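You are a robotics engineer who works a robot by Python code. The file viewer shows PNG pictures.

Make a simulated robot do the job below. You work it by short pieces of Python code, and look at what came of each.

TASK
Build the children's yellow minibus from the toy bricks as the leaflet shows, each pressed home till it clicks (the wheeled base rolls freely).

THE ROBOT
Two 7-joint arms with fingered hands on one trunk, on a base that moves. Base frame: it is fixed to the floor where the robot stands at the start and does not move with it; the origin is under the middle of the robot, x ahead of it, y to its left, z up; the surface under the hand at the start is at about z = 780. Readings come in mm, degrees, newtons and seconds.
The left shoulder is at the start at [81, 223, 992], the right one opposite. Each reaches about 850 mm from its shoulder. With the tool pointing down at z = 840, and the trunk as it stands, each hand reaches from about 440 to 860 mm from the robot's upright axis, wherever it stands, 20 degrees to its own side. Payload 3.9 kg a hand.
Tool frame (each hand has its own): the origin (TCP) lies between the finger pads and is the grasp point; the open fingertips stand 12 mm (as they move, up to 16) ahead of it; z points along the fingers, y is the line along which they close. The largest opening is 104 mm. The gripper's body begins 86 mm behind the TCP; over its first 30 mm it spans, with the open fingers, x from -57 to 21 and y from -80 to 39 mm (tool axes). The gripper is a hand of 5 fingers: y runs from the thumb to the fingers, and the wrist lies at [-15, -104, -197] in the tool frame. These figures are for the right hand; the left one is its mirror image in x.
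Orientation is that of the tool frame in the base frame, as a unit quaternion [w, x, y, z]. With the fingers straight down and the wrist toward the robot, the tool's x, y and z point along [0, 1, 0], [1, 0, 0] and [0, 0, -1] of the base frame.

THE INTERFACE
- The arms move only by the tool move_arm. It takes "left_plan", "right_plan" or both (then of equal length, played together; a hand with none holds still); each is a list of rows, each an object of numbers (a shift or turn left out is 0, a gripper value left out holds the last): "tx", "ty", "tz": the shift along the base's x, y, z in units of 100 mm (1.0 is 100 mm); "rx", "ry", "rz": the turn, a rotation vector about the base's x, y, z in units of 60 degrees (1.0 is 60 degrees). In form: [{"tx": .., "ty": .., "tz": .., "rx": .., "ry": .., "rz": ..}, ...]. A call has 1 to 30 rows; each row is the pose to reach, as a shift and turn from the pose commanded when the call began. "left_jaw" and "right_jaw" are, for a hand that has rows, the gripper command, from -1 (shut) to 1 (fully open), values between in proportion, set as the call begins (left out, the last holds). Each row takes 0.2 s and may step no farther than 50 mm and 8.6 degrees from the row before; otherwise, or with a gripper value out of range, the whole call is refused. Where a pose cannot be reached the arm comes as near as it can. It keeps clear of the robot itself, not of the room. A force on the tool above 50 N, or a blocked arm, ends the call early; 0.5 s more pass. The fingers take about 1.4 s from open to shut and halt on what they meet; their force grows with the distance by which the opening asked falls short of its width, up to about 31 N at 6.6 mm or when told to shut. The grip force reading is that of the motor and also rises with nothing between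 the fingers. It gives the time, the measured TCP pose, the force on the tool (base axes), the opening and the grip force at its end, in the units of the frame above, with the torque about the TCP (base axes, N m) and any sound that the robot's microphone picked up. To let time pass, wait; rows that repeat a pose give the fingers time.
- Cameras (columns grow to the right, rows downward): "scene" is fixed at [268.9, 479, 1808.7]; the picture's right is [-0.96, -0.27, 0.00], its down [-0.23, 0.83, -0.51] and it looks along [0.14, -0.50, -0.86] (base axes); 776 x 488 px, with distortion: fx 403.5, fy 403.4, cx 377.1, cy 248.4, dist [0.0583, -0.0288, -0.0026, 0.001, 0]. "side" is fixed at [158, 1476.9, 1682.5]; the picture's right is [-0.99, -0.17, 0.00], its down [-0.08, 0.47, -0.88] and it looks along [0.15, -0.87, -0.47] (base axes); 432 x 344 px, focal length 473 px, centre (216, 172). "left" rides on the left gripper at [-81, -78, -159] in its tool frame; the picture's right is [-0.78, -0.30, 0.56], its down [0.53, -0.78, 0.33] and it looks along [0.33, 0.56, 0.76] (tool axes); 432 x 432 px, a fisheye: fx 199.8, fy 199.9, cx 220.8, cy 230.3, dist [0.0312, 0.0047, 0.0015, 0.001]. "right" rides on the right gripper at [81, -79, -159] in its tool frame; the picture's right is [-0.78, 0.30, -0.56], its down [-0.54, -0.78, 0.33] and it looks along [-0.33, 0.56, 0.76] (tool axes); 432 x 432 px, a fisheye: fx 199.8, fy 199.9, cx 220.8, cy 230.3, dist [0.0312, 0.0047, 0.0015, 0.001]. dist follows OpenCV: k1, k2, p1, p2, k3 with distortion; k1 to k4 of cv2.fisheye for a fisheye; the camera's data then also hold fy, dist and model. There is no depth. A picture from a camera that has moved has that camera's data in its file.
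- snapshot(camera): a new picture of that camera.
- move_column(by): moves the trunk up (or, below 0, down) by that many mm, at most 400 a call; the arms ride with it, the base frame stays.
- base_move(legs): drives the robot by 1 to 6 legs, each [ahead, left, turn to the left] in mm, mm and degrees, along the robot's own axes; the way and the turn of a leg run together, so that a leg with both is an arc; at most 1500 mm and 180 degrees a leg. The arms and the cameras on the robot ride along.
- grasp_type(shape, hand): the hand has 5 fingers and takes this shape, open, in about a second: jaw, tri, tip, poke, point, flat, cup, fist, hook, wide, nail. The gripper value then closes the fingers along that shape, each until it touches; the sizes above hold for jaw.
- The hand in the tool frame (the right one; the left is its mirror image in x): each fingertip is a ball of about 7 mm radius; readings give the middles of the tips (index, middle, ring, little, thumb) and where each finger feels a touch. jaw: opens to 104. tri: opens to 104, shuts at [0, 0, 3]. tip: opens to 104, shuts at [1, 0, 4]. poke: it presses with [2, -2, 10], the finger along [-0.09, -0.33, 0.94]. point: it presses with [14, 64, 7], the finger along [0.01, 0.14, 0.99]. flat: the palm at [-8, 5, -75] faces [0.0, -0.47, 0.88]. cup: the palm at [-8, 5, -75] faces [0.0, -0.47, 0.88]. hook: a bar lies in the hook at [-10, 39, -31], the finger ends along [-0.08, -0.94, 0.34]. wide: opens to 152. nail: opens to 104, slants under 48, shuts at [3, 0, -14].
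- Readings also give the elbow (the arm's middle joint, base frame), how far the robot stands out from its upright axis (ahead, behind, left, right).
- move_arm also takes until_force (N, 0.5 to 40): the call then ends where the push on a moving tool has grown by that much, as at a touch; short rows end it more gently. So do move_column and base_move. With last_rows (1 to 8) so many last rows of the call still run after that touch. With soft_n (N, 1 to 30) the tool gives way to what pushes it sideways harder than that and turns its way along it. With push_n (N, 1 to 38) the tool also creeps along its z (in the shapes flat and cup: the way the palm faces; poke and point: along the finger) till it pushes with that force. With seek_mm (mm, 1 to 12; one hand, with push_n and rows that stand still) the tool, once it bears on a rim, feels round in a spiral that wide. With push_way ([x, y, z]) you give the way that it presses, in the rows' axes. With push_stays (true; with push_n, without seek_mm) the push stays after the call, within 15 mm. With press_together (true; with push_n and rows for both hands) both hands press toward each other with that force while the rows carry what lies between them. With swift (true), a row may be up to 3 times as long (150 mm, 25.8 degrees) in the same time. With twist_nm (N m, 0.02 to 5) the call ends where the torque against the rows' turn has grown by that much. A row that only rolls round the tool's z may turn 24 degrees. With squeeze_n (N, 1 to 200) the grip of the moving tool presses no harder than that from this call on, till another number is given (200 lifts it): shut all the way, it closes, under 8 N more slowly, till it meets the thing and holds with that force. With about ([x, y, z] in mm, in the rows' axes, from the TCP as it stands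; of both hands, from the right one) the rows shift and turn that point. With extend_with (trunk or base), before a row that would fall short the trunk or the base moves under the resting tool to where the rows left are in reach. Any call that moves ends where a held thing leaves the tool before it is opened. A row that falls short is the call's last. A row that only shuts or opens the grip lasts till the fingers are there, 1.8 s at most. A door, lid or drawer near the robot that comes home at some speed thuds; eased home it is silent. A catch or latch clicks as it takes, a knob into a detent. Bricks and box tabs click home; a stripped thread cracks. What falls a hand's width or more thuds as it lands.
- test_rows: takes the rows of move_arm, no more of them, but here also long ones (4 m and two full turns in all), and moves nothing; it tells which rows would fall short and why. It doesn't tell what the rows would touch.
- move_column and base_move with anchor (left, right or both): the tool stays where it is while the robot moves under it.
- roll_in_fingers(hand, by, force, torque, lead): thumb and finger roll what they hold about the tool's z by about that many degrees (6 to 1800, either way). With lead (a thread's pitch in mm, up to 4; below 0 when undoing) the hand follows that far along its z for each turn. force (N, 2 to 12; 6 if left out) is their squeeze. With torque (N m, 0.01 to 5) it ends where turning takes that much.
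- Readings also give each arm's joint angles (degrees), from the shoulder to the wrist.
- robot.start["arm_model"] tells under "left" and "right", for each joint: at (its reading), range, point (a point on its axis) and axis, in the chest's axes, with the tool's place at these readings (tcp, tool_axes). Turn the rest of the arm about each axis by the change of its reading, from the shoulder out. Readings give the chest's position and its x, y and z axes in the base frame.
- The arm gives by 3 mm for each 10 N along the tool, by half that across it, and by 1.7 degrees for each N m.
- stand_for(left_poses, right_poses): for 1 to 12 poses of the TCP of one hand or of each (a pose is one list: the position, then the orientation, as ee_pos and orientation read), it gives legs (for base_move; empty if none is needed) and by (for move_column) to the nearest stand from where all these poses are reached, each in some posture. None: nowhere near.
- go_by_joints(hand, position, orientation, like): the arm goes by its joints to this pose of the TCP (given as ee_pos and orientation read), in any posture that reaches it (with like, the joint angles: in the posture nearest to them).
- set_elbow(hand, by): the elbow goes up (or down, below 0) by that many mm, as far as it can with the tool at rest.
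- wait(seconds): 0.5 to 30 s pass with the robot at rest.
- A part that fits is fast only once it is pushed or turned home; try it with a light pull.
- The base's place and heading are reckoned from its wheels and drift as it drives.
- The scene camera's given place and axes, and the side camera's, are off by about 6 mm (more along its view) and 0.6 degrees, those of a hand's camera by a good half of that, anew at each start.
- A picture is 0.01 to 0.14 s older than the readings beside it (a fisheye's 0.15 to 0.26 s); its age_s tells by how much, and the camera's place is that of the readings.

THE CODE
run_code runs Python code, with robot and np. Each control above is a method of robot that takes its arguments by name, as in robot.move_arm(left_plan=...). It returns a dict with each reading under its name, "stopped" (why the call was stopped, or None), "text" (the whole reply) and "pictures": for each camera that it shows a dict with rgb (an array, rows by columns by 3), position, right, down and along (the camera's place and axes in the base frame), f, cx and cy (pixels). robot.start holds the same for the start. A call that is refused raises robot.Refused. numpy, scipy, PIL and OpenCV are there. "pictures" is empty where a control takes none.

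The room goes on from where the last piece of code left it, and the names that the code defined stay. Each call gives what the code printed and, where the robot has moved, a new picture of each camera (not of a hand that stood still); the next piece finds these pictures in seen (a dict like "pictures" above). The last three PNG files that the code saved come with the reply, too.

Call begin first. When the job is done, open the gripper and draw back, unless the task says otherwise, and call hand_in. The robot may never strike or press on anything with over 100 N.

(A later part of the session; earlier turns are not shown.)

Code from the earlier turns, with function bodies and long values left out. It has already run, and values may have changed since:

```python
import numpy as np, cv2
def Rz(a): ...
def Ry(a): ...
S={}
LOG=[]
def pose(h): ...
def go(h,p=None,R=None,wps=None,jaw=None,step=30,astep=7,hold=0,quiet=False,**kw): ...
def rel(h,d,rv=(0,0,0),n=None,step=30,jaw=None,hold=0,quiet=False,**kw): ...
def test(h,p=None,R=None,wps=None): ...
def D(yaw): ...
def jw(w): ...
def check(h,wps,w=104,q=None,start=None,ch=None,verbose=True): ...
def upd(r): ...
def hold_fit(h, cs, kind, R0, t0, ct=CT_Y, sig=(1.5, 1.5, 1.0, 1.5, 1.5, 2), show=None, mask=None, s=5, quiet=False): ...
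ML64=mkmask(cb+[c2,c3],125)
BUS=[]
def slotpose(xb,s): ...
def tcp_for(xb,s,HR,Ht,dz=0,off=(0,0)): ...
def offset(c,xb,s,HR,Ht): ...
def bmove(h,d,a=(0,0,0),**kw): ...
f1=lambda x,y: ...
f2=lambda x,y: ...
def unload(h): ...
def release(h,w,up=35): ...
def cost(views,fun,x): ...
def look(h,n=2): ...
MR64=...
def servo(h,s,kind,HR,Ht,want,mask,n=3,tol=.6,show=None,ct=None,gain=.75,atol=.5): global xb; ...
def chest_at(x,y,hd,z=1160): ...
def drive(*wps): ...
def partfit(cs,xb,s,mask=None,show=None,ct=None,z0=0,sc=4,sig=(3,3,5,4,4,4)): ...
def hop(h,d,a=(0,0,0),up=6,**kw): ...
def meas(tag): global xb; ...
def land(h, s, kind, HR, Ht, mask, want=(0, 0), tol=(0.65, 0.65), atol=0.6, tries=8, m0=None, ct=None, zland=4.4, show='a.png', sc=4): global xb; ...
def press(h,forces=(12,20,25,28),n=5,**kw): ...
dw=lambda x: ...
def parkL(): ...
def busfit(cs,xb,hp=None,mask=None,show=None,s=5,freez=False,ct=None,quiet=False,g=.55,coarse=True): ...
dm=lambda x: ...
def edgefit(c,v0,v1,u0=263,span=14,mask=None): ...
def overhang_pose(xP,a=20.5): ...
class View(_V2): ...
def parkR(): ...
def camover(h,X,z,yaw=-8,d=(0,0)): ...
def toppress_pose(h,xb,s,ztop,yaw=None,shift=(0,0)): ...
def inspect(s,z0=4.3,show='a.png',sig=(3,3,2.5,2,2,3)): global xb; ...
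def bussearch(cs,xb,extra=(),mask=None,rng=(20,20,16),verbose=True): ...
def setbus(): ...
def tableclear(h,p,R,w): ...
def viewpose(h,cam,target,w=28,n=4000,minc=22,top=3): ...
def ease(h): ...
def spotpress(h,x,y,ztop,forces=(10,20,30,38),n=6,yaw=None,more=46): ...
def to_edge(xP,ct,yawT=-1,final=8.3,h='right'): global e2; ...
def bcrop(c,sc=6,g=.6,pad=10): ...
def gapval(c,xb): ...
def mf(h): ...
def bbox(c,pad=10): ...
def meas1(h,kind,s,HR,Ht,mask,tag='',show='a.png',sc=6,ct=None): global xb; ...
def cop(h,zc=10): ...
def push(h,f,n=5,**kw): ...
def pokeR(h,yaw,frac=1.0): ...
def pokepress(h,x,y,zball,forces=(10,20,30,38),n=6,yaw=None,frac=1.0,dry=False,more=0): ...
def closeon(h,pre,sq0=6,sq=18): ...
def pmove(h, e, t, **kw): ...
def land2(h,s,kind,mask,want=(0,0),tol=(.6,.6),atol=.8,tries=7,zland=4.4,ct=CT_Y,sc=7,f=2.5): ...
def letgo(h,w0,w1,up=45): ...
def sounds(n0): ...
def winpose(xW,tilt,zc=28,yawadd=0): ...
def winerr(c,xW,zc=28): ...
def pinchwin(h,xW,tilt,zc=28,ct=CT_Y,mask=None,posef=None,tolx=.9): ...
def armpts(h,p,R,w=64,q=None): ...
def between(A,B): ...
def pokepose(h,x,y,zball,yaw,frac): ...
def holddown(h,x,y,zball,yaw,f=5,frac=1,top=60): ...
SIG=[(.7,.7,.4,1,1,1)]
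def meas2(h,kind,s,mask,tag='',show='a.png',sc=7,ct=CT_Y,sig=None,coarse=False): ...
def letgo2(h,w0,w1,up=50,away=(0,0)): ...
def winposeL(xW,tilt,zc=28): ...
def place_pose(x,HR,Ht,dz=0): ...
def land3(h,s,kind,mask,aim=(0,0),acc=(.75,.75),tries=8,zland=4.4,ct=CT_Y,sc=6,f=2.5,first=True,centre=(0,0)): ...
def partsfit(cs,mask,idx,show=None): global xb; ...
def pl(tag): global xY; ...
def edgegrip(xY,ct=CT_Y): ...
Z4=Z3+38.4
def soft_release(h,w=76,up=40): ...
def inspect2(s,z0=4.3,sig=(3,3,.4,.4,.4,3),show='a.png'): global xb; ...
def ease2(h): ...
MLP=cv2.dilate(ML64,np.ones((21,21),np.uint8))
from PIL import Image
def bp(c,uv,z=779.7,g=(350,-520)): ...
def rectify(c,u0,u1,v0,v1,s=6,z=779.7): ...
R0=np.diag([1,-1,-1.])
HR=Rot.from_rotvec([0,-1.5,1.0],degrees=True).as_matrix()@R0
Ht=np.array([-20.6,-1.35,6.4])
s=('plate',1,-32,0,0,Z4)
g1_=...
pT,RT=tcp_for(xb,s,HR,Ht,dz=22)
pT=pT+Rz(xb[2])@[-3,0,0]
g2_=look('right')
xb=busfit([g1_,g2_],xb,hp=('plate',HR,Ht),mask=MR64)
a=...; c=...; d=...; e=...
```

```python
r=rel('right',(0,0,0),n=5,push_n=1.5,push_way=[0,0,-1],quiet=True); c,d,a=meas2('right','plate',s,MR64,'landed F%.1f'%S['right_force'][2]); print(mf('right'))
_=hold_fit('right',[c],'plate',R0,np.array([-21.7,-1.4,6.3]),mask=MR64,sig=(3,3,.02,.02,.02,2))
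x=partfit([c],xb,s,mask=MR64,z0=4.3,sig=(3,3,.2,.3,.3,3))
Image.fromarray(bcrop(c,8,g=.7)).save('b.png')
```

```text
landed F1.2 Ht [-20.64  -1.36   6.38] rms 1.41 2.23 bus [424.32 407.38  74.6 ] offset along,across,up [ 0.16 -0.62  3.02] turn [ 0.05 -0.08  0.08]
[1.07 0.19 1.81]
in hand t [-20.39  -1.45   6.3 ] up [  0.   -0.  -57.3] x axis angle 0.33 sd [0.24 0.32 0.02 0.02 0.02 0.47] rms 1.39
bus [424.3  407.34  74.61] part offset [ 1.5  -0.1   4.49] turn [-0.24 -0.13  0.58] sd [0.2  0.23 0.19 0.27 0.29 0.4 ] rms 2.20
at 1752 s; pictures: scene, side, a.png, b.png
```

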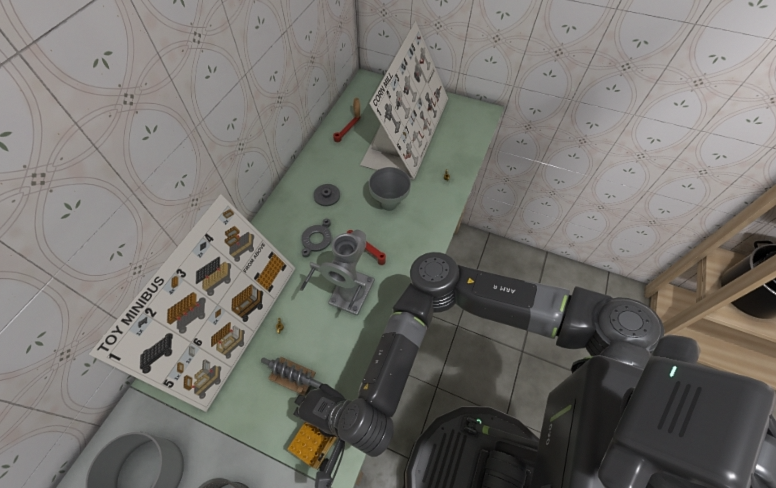

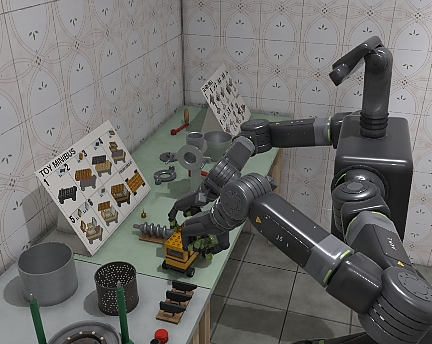

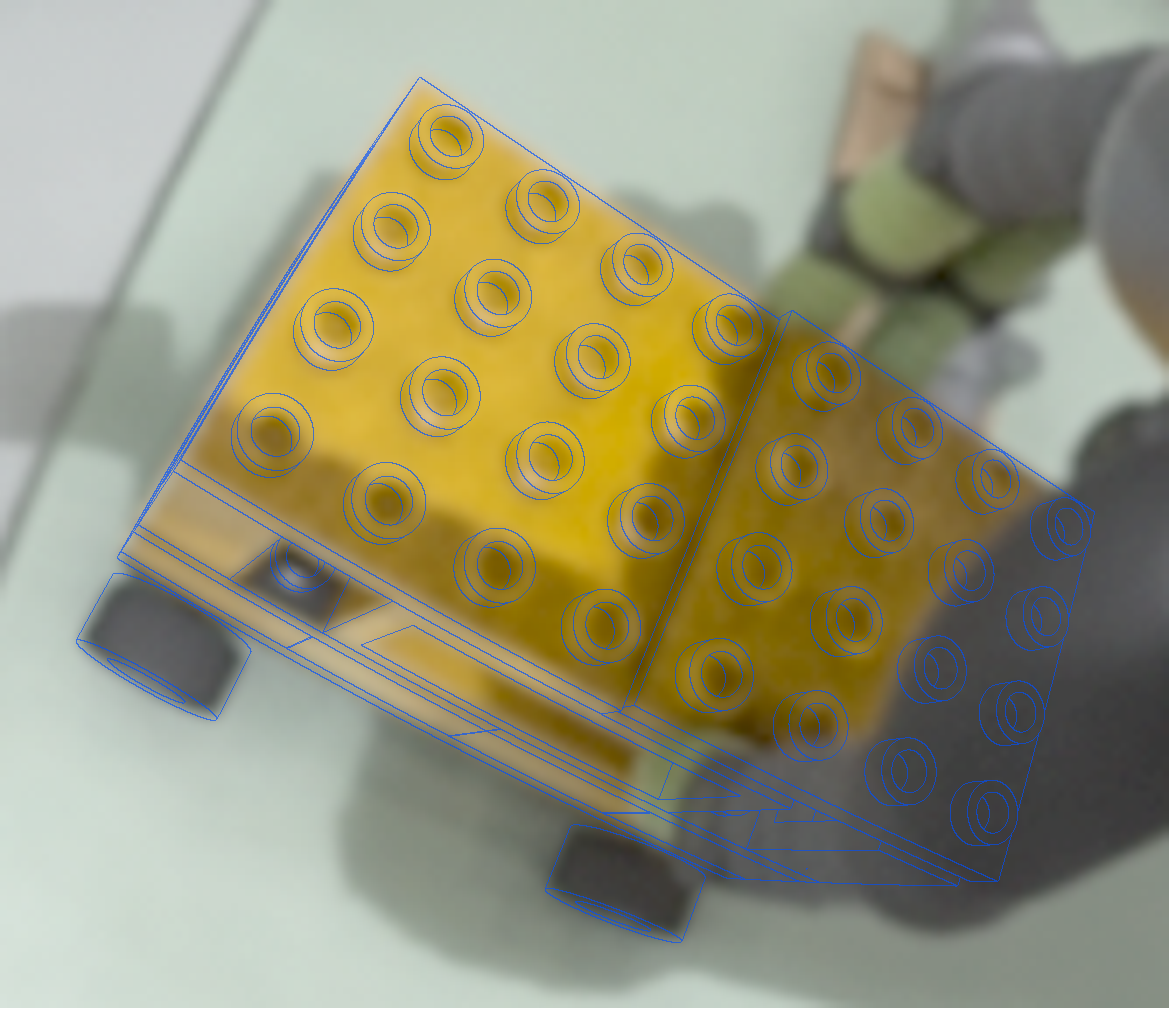

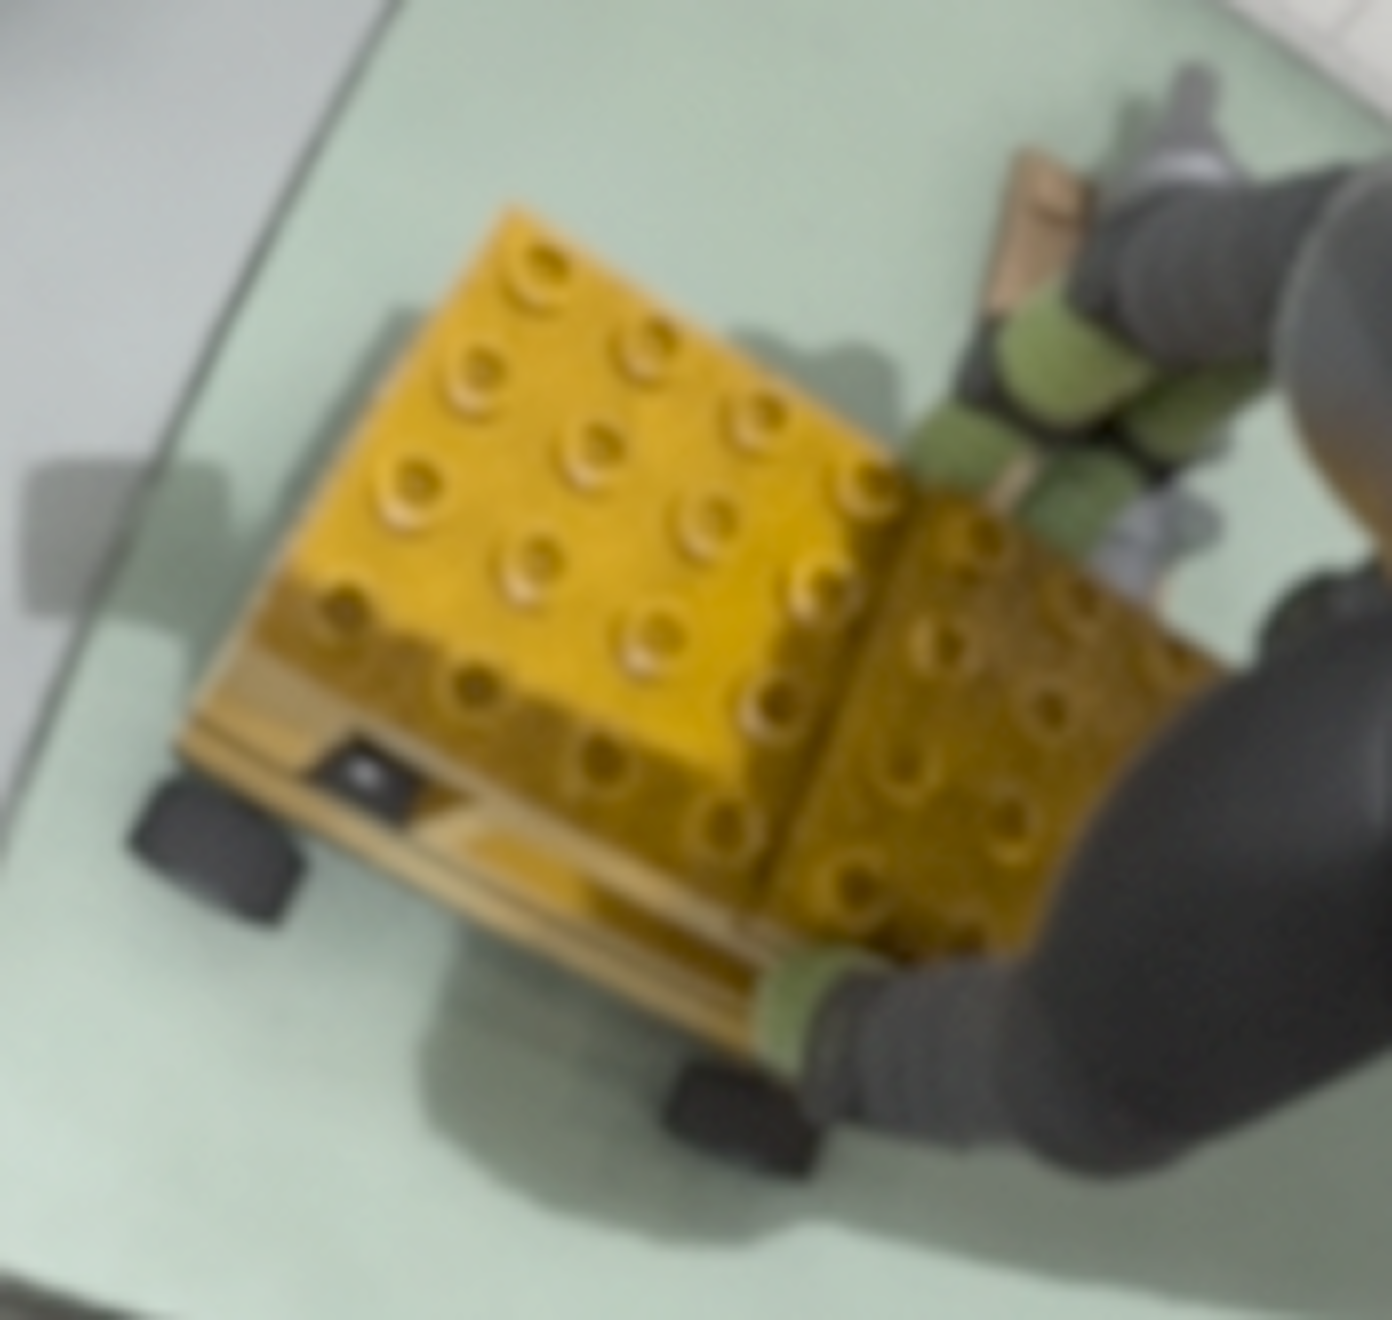

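```python
n0=len(LOG)
soft_release('right',78,45)
g3_=look('right'); x=partfit([g3_],xb,s,mask=MR64,z0=4.3,sig=(3,3,.4,.4,.4,3))
go('right',wps=[((385,340,975),D(-10)),((305,220,990),D(5)),((265,50,1020),D(5))],step=28,quiet=True)
r=upd(robot.grasp_type(shape='tri',hand='left'))
go('left',wps=[((370,635,1010),D(-20)),((445,530,965),D(-15))],step=22,jaw=jw(64))
x,vs=inspect2(s); sounds(n0)
```

```text
None [-0.5, 0.9, 0.1]
bus [424.86 407.67  74.58] part offset [1.6  0.39 5.01] turn [-0.18  0.06  0.12] sd [0.19 0.23 0.32 0.35 0.35 0.36] rms 2.42
L [445.2 534.1 965.9] yaw -15.1 tilt 0.5 F [0.1, -0.5, -0.4] T [0.01, -0.02, 0.0] w 62.5 gf 0.1 q [75, 58, -62, 120, 60, -81, 49] el [210, 833, 1082] 
bus [424.41 408.84  75.01] part offset [-0.11  0.35  4.96] turn [-0.23  0.37 -0.1 ] sd [0.03 0.03 0.06 0.08 0.11 0.03] rms 2.88
bus [424.62 409.06  74.95] part offset [0.21 0.27 4.47] turn [-0.87 -0.17  0.09] sd [0.07 0.06 0.12 0.16 0.16 0.09] rms 2.62
bus [424.37 408.84  75.06] part offset [-0.18  0.34  4.49] turn [ 0.12  0.57 -0.16] sd [0.03 0.03 0.08 0.11 0.12 0.04] rms 3.08
sounds: []
at 1772 s; pictures: scene, right, left, side, a.png
```

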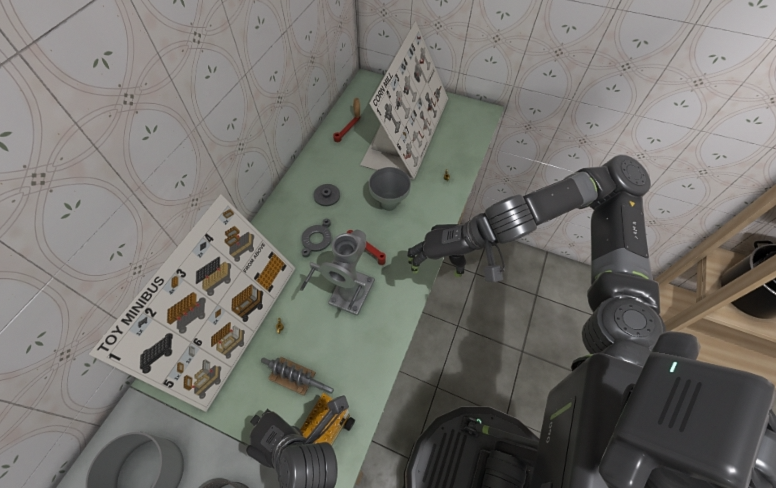

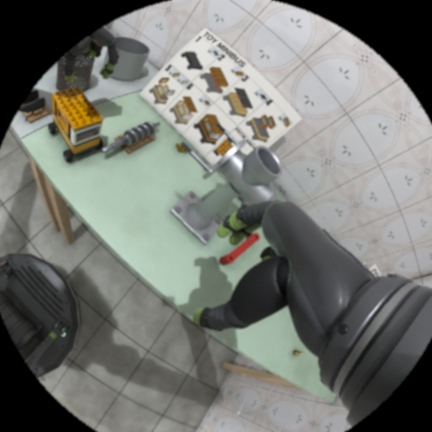

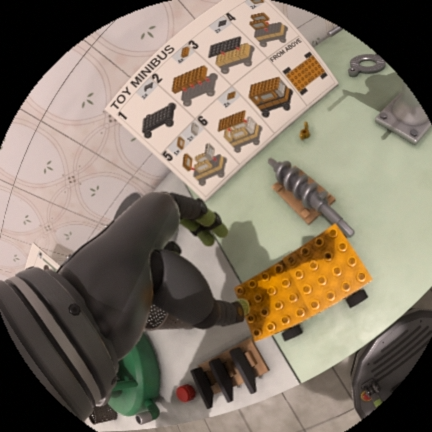

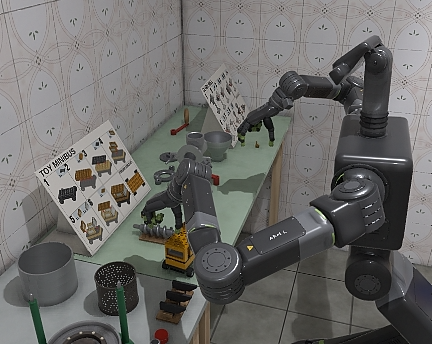

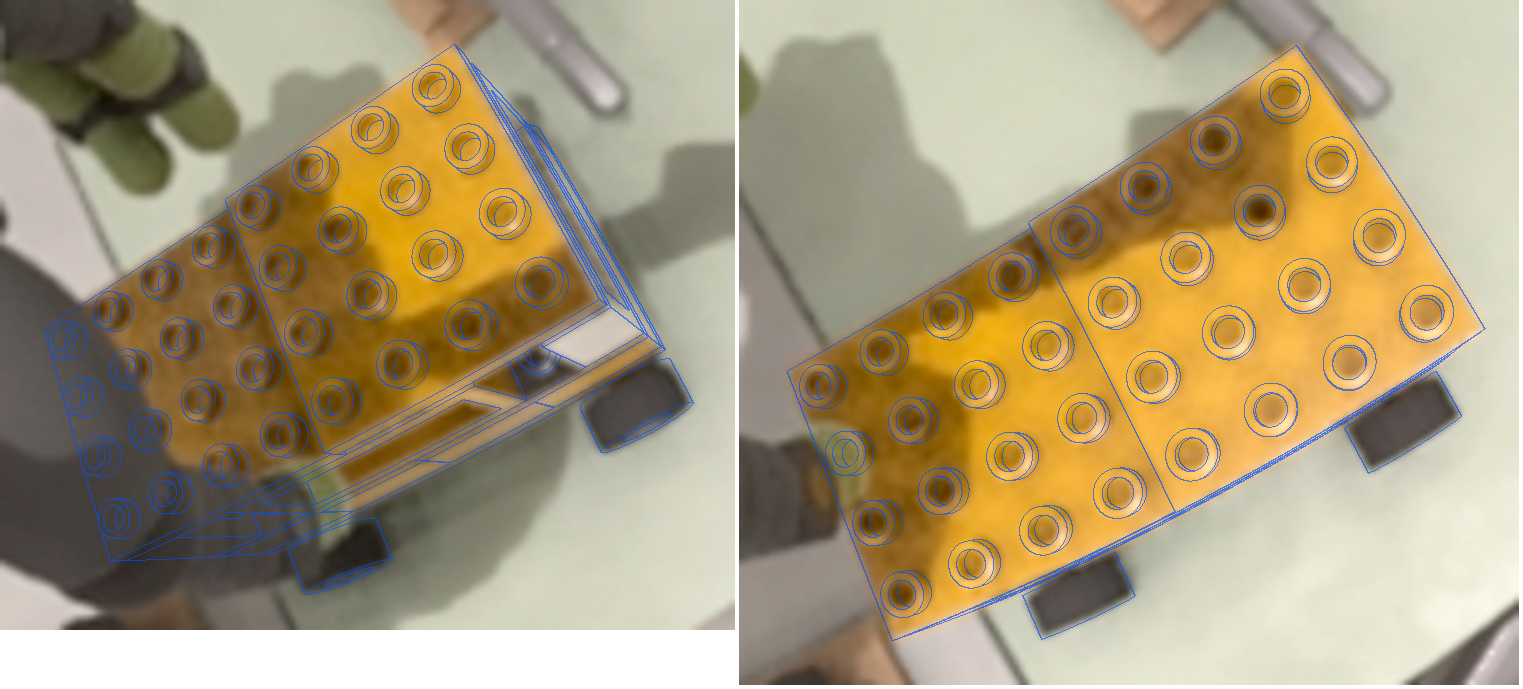

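```python
go('left',np.r_[slotpose(xb,s)[1][:2],950]+Rz(xb[2])@[15,0,0],D(-16),step=15,quiet=True)
r=upd(robot.grasp_type(shape='poke',hand='left'))
n0=len(LOG)
zb=779.7+Z4+4.3+6.4+4.4+6.2
pokepress('left',-40,0,zb,dry=True)
Rk=pokeR('left',xb[2]-90,1.0); pk,_=pokepose('left',-40,0,zb,xb[2]-90,1.0)
print(between(armpts('left',pk,Rk,w=0),armpts('right',*pose('right'))))
```

```text
to [411.38 373.18 937.57] err 0 q [68, 37, -72, 129, 21, -85, 76] el [262, 741, 1021] [('bus', ('thumb', 33)), ('auger', ('idx', 120)), ('press', ('upper', 142))]
to [411.38 373.18 897.57] err 0 q [64, 38, -76, 128, 14, -81, 78] el [251, 745, 1002] [('bus', ('thumb', -5)), ('auger', ('idx', 85)), ('other', ('lit', 146))]
every row is in reach
left fingertips at the last pose, as now bent (base frame): [[416.0, 370.0, 894.0], [399.0, 390.0, 934.0], [398.0, 408.0, 939.0], [399.0, 421.0, 942.0], [399.0, 370.0, 934.0]]
(221, np.int64(8), np.int64(8))
at 1775 s; pictures: scene, left, side
```

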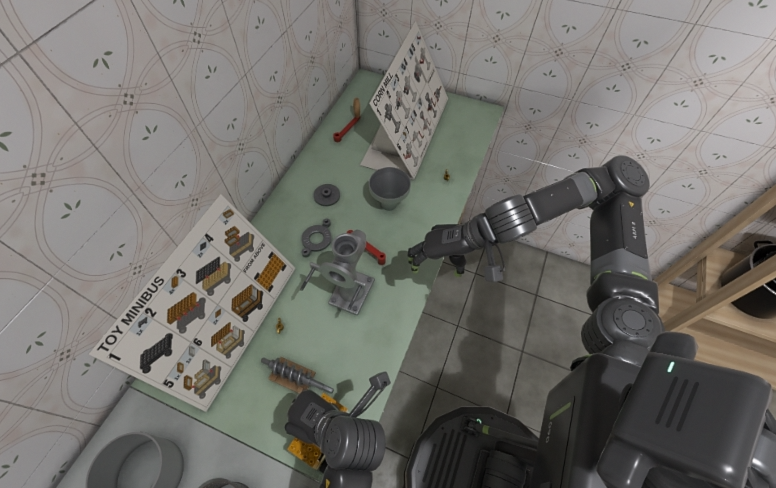

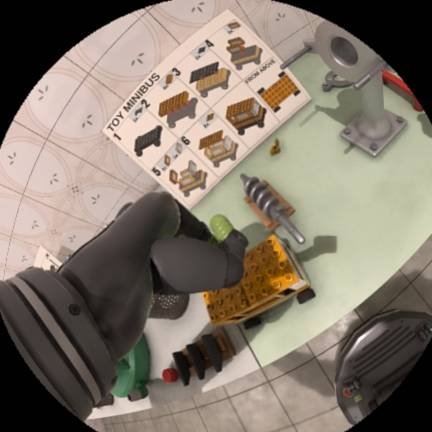

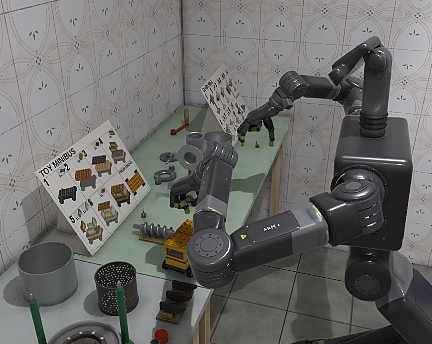

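```python
n0=len(LOG)
ok=pokepress('left',-40,0,zb+1,forces=(8,15,22,28,33)); print(ok); sounds(n0)
c=look('left'); Image.fromarray(bcrop(c,6,g=.8)).save('a.png')
```

```text
touch at [-0.08 -0.77 -1.57] [[-2.2, -1.1, 7.8], None, None, None, None]
push 8 [411.9 373.5 896.2] F [0.1, 0.0, 7.2] cop [-42.15   4.69] w 0.0 [[-2.0, -0.9, 7.7], None, None, None, None] []
push 15 [412.4 371.9 896.5] F [2.8, -0.4, 14.3] cop [-41.59   5.5 ] w 0.0 [[-2.3, -4.2, 5.8], None, None, None, None] []
push 22 [412.  371.6 894.2] F [-1.4, -0.5, 22.8] cop [-41.69   2.42] w 0.0 [[-2.2, -1.6, 6.6], None, None, None, None] []
push 28 [411.6 372.3 892.9] F [-0.7, 0.6, 26.6] cop [-41.23   3.12] w 0.0 [[-2.5, -1.3, 6.3], None, None, None, None] ['heard: click']
end at [-0.79 -0.44 -5.67] [-1.0, 0.4, 2.9]
True
sounds: [(1788.2, 'heard: click')]
at 1789 s; pictures: scene, left, side, a.png
```

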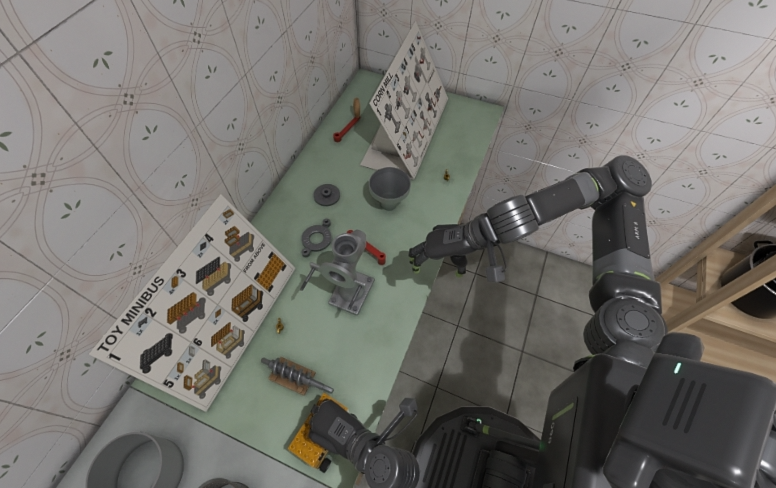

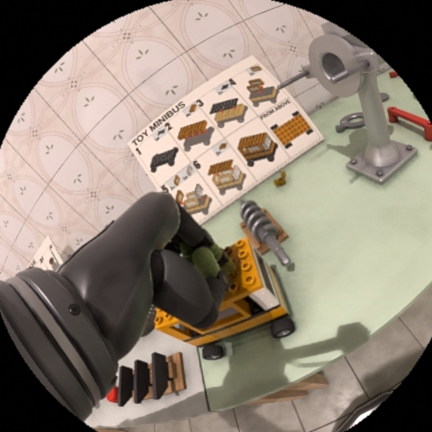

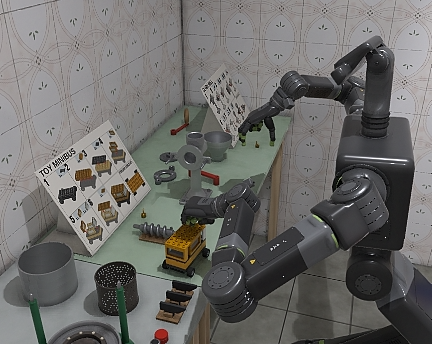

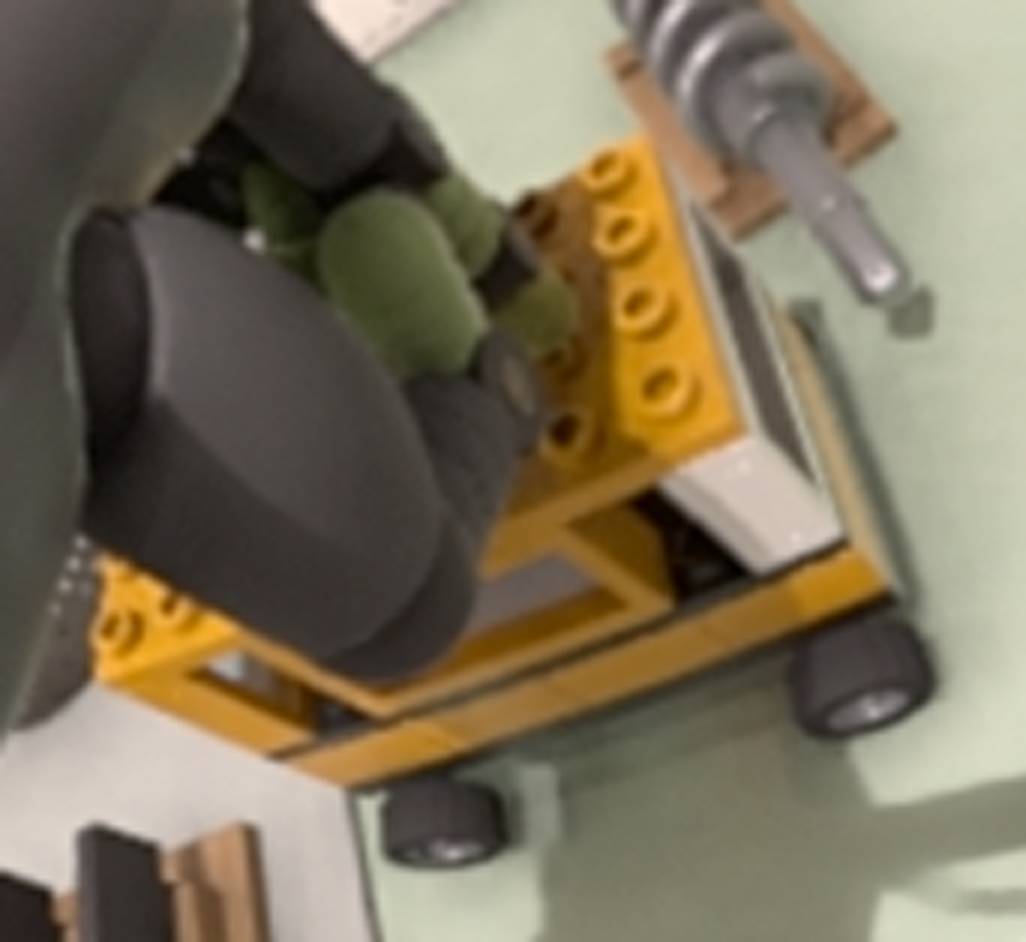

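```python
n0=len(LOG); ease2('left'); sounds(n0)
c=look('left')
go('left',np.r_[slotpose(xb,s)[1][:2],930]+Rz(xb[2])@[45,5,0],D(-16),step=12,astep=5,quiet=True); va=look('left')
x=partfit([c,va],xb,s,mask=MLP,z0=0,show='a.png',sc=5); xb=x[:3]
BUS.append(s); setbus(); print(len(BUS)); print(BUS)
```

```text
F [-2.95  1.05 27.11]; F [ 1.89 -0.24 17.93]; F [ 5.46 -1.28 13.22]; F [ 4.06 -1.37  9.71]; F [ 2.34 -0.87  4.53]; F [ 2.27 -0.59  4.14]; F [ 1.68 -0.68  2.49]; F [-0.21  0.12  0.01]; 
sounds: []
bus [423.79 409.55  74.68] part offset [-0.12  0.1  -0.2 ] turn [-1.91 -0.2  -0.28] sd [0.04 0.04 0.07 0.11 0.11 0.06] rms 2.32
12
[('brick', 1, 16, 0, 90, 31.2), ('brick', 1, -16, 0, 90, 31.2), ('brick', 1, -48, 0, -90, 31.2), ('brick', 1, 48, 0, 90, 31.2), ('plate', 2, -32, 0, 0, 50.4), ('plate', 2, 32, 0, 0, 50.4), ('win', 1, 0, -24, 0, 56.8), ('win', 1, 0, 24, 0, 56.8), ('win', 3, -56, 0, -90, 56.8), ('win', 1, 56, 0, -90, 56.8), ('plate', 1, 32, 0, 0, 95.19999999999999), ('plate', 1, -32, 0, 0, 95.19999999999999)]
at 1809 s; pictures: scene, left, side, a.png
```

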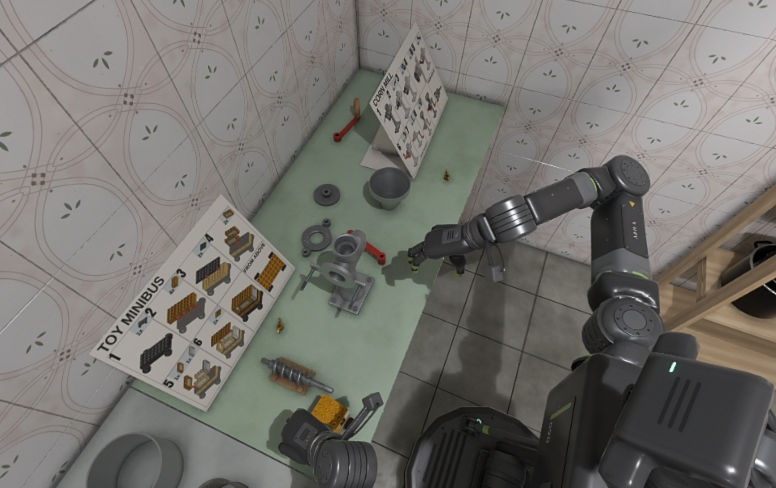

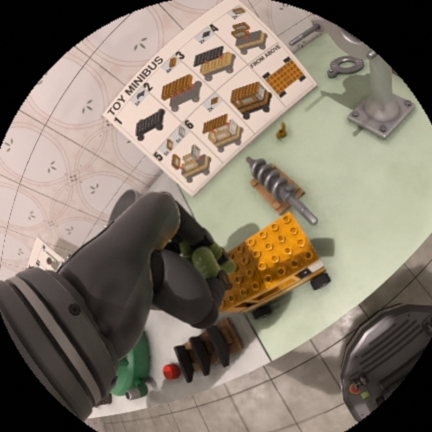

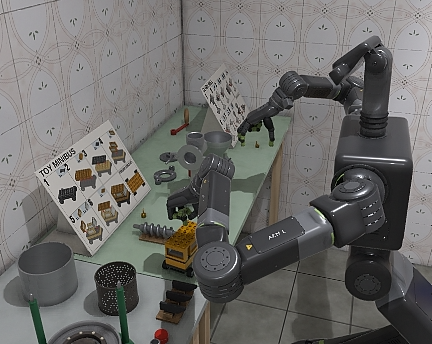

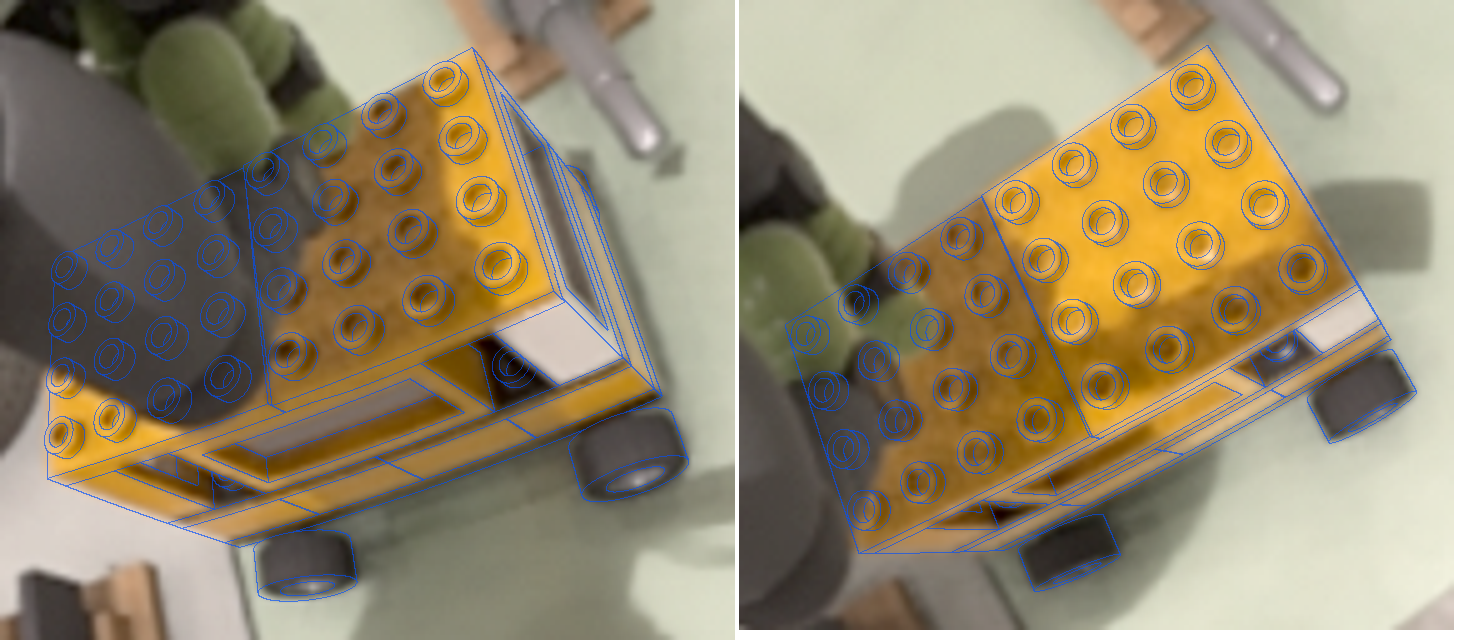

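```python
go('left',pose('left')[0]+[0,0,25],D(-16),step=12,quiet=True)
r=upd(robot.grasp_type(shape='tri',hand='left')); rel('left',(0,0,0),n=3,jaw=jw(64),quiet=True)
tw=slotpose(xb,s)[1]
go('left',np.r_[tw[:2],tw[2]+45]+Rz(xb[2])@[60,5,0],D(-16),step=15,astep=6,quiet=True); va=look('left')
go('left',*camover('left',np.r_[xb[:2],tw[2]],tw[2]+62,yaw=-16,d=(-35,10)),step=15,astep=6,quiet=True); vb=look('left')
BUS.pop()
for cs in([va],[vb],[va,vb]): x=partfit(cs,xb,s,mask=ML64,z0=0,show='a.png',sc=5)
BUS.append(s)
cands=[(np.array([335,510,920.]),Ry(-25)@D(-16)),(np.array([330,510,890.]),Ry(-40)@D(-16))]
for p_,R_ in cands:
    print('cam',p_+R_@[-81,-78,-159],R_[:,2])
check('left',[(np.array([380,510,960.]),D(-16))]+cands,w=64); print(test('left',wps=[(np.array([380,510,960.]),D(-16))]+cands)[:300])
```

```text
bus [423.79 408.77  74.6 ] part offset [-0.14 -0.17 -0.71] turn [-1.72  0.19 -0.29] sd [0.05 0.05 0.09 0.11 0.13 0.06] rms 2.66
bus [423.2  408.6   74.56] part offset [0.03 0.17 0.41] turn [-0.77 -0.37 -0.04] sd [0.02 0.03 0.07 0.11 0.09 0.04] rms 3.15
bus [423.54 408.68  74.71] part offset [-0.13  0.44  0.6 ] turn [-0.93 -0.03 -0.23] sd [0.02 0.03 0.05 0.08 0.08 0.03] rms 2.93
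cam [ 179.62  453.64 1022.98] [ 0.42  0.   -0.91]
cam [153.26 453.64 949.25] [ 0.64  0.   -0.77]
to [380. 510. 960.] err 0 q [74, 59, -62, 133, 57, -86, 59] el [205, 835, 1080] [('bus', ('idx', 47)), ('other', ('mid', 87)), ('press', ('fore', 154))]
to [335. 510. 920.] err 42 q [33, 52, -43, 144, 13, -85, 52] el [142, 822, 956] [('bus', ('idx', 47)), ('other', ('thumb', 80)), ('press', ('thumb', 175))]
to [330. 510. 890.] err 22 q [-3, 47, -39, 144, -40, -61, 59] el [10, 821, 904] [('bus', ('idx', 42)), ('other', ('thumb', 64)), ('press', ('thumb', 161))]
left hand would fall short: row 5, 6, 7, 8 (row 5: joint 4 at its end (1 is at the shoulder); short by 14.0 mm and 5.0 degrees; the last pose is in reach with the trunk moved by 50.0 mm; with extend_with the robot looks for a place from which the rows are in reach)
left fingertips at the last pose,
at 1816 s; pictures: scene, left, side, a.png
```

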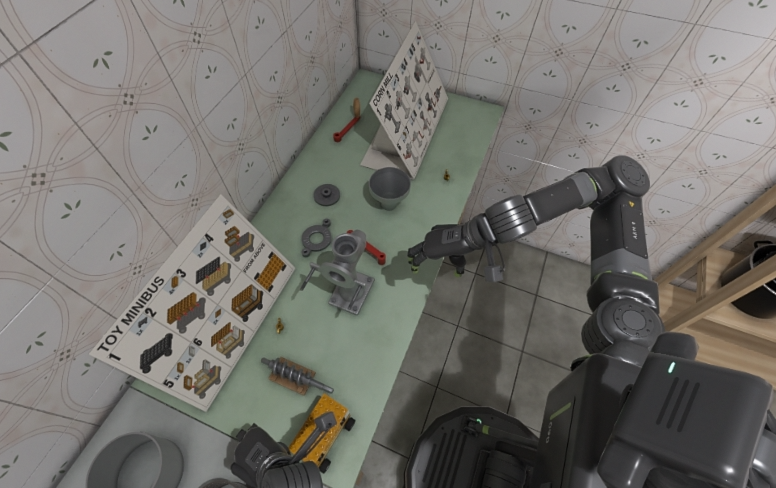

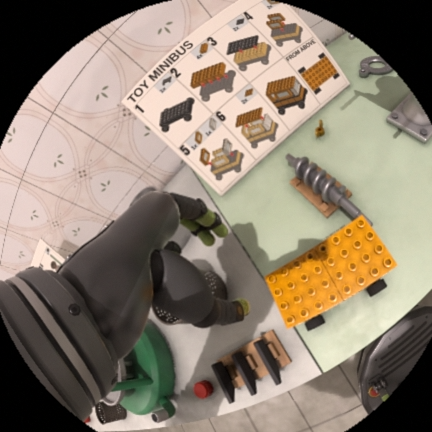

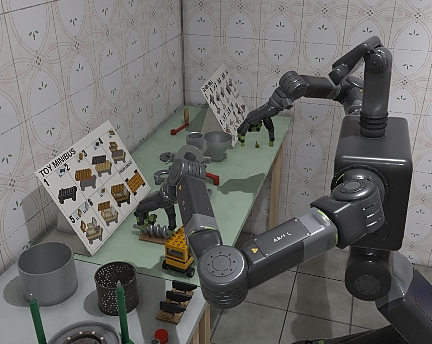

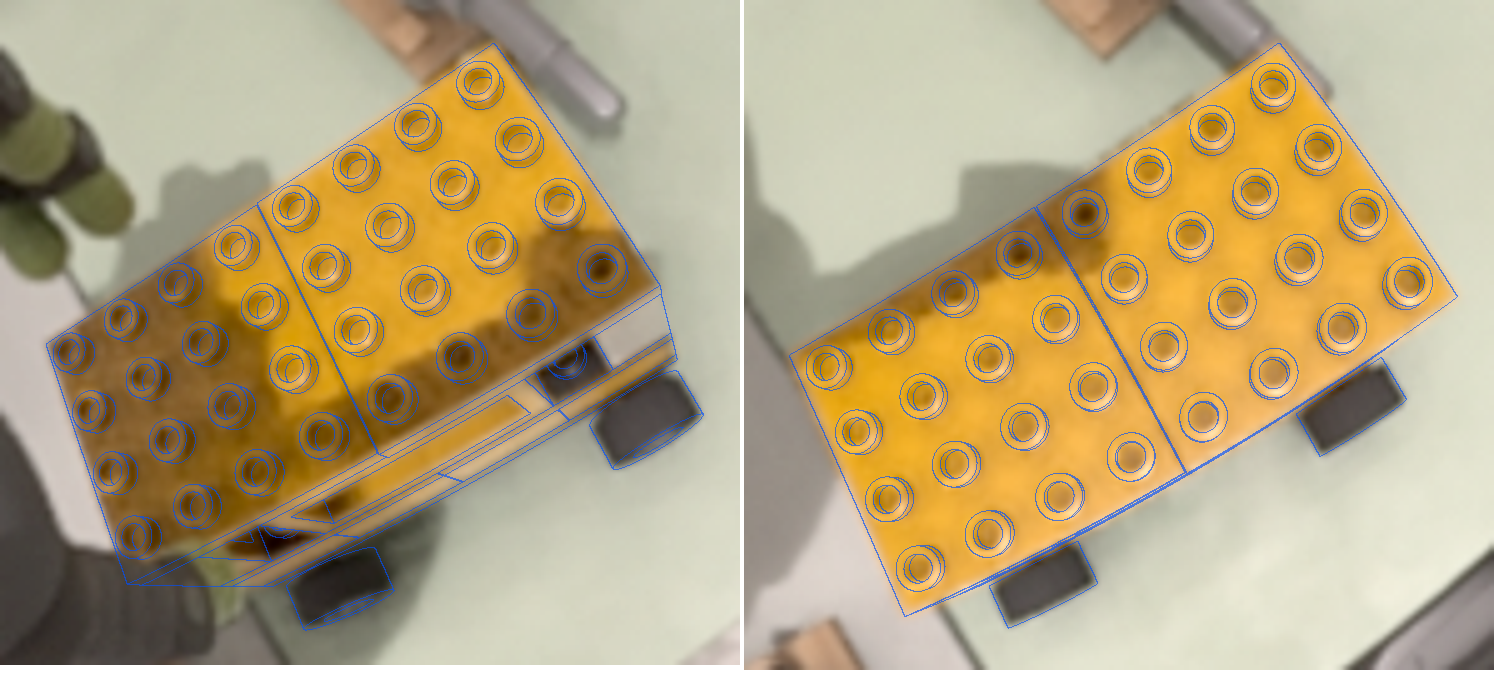

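```python
for cs in([va],[vb]): partsfit(cs,ML64,[10,11])
Image.fromarray(bcrop(c,7,g=.8)).save('a.png'); Image.fromarray(bcrop(va,7,g=.8)).save('b.png')
# lower views with the right hand, from the white end
for p_,R_ in[(np.array([330,215,900.]),Ry(-20)@D(20)),(np.array([330,230,880.]),Rz(35)@Ry(-40)@D(0)),(np.array([350,240,870.]),Rz(30)@Ry(-55)@D(0))]:
    print('cam',p_+R_@[81,-79,-159]); check('right',[(p_,R_)],w=78); print(test('right',p_,R_)[:150])
```

```text
plate (32, 0) bus [423.65 408.7   74.49] part offset [-0.62  0.47  1.57] turn [-0.11  0.25 -0.01] sd [0.08 0.09 0.16 0.19 0.19 0.11] rms 2.65
plate (-32, 0) bus [423.79 408.77  74.6 ] part offset [-0.14 -0.17 -0.71] turn [-1.72  0.19 -0.29] sd [0.05 0.05 0.09 0.11 0.13 0.06] rms 2.66
plate (32, 0) bus [423.07 408.52  74.34] part offset [-0.09  0.16  0.71] turn [-0.4   0.59  0.08] sd [0.03 0.03 0.09 0.13 0.12 0.05] rms 3.16
plate (-32, 0) bus [423.2  408.6   74.56] part offset [0.03 0.17 0.41] turn [-0.77 -0.37 -0.04] sd [0.02 0.03 0.07 0.11 0.09 0.04] rms 3.15
cam [ 179.83  264.1  1014.55]
to [330. 215. 900.] err 3 q [67, 54, -82, 141, 17, -71, 64] el [97, -127, 1043] [('mill', ('mid', 61)), ('bus', ('idx', 107)), ('auger', ('idx', 117))]
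right hand would fall short: row 3, 4, 5 (row 3: joint 4 at its end (1 is at the shoulder); short by 46.0 mm and 5.0 degrees; another posture of the a
cam [150.25 203.02 951.02]
to [330. 230. 880.] err 4 q [39, 64, -69, 133, -19, -25, 77] el [3, -150, 1009] [('mill', ('mid', 69)), ('bus', ('idx', 91)), ('auger', ('idx', 114))]
right hand would fall short: row 2, 3, 4, 5 (row 2: joint 4 at its end (1 is at the shoulder); short by 17.0 mm and 3.0 degrees; another posture of th
cam [157.46 222.37 896.49]
to [350. 240. 870.] err 9 q [31, 57, -71, 125, -68, -31, 114] el [2, -129, 967] [('mill', ('mid', 60)), ('bus', ('idx', 83)), ('auger', ('idx', 103))]
right hand would fall short: row 2, 3, 4, 5, 6, 7, 8 (row 2: joint 4 at its end (1 is at the shoulder); short by 18.0 mm and 4.0 degrees; another post
at 1816 s; pictures: scene, side, a.png, b.png
```

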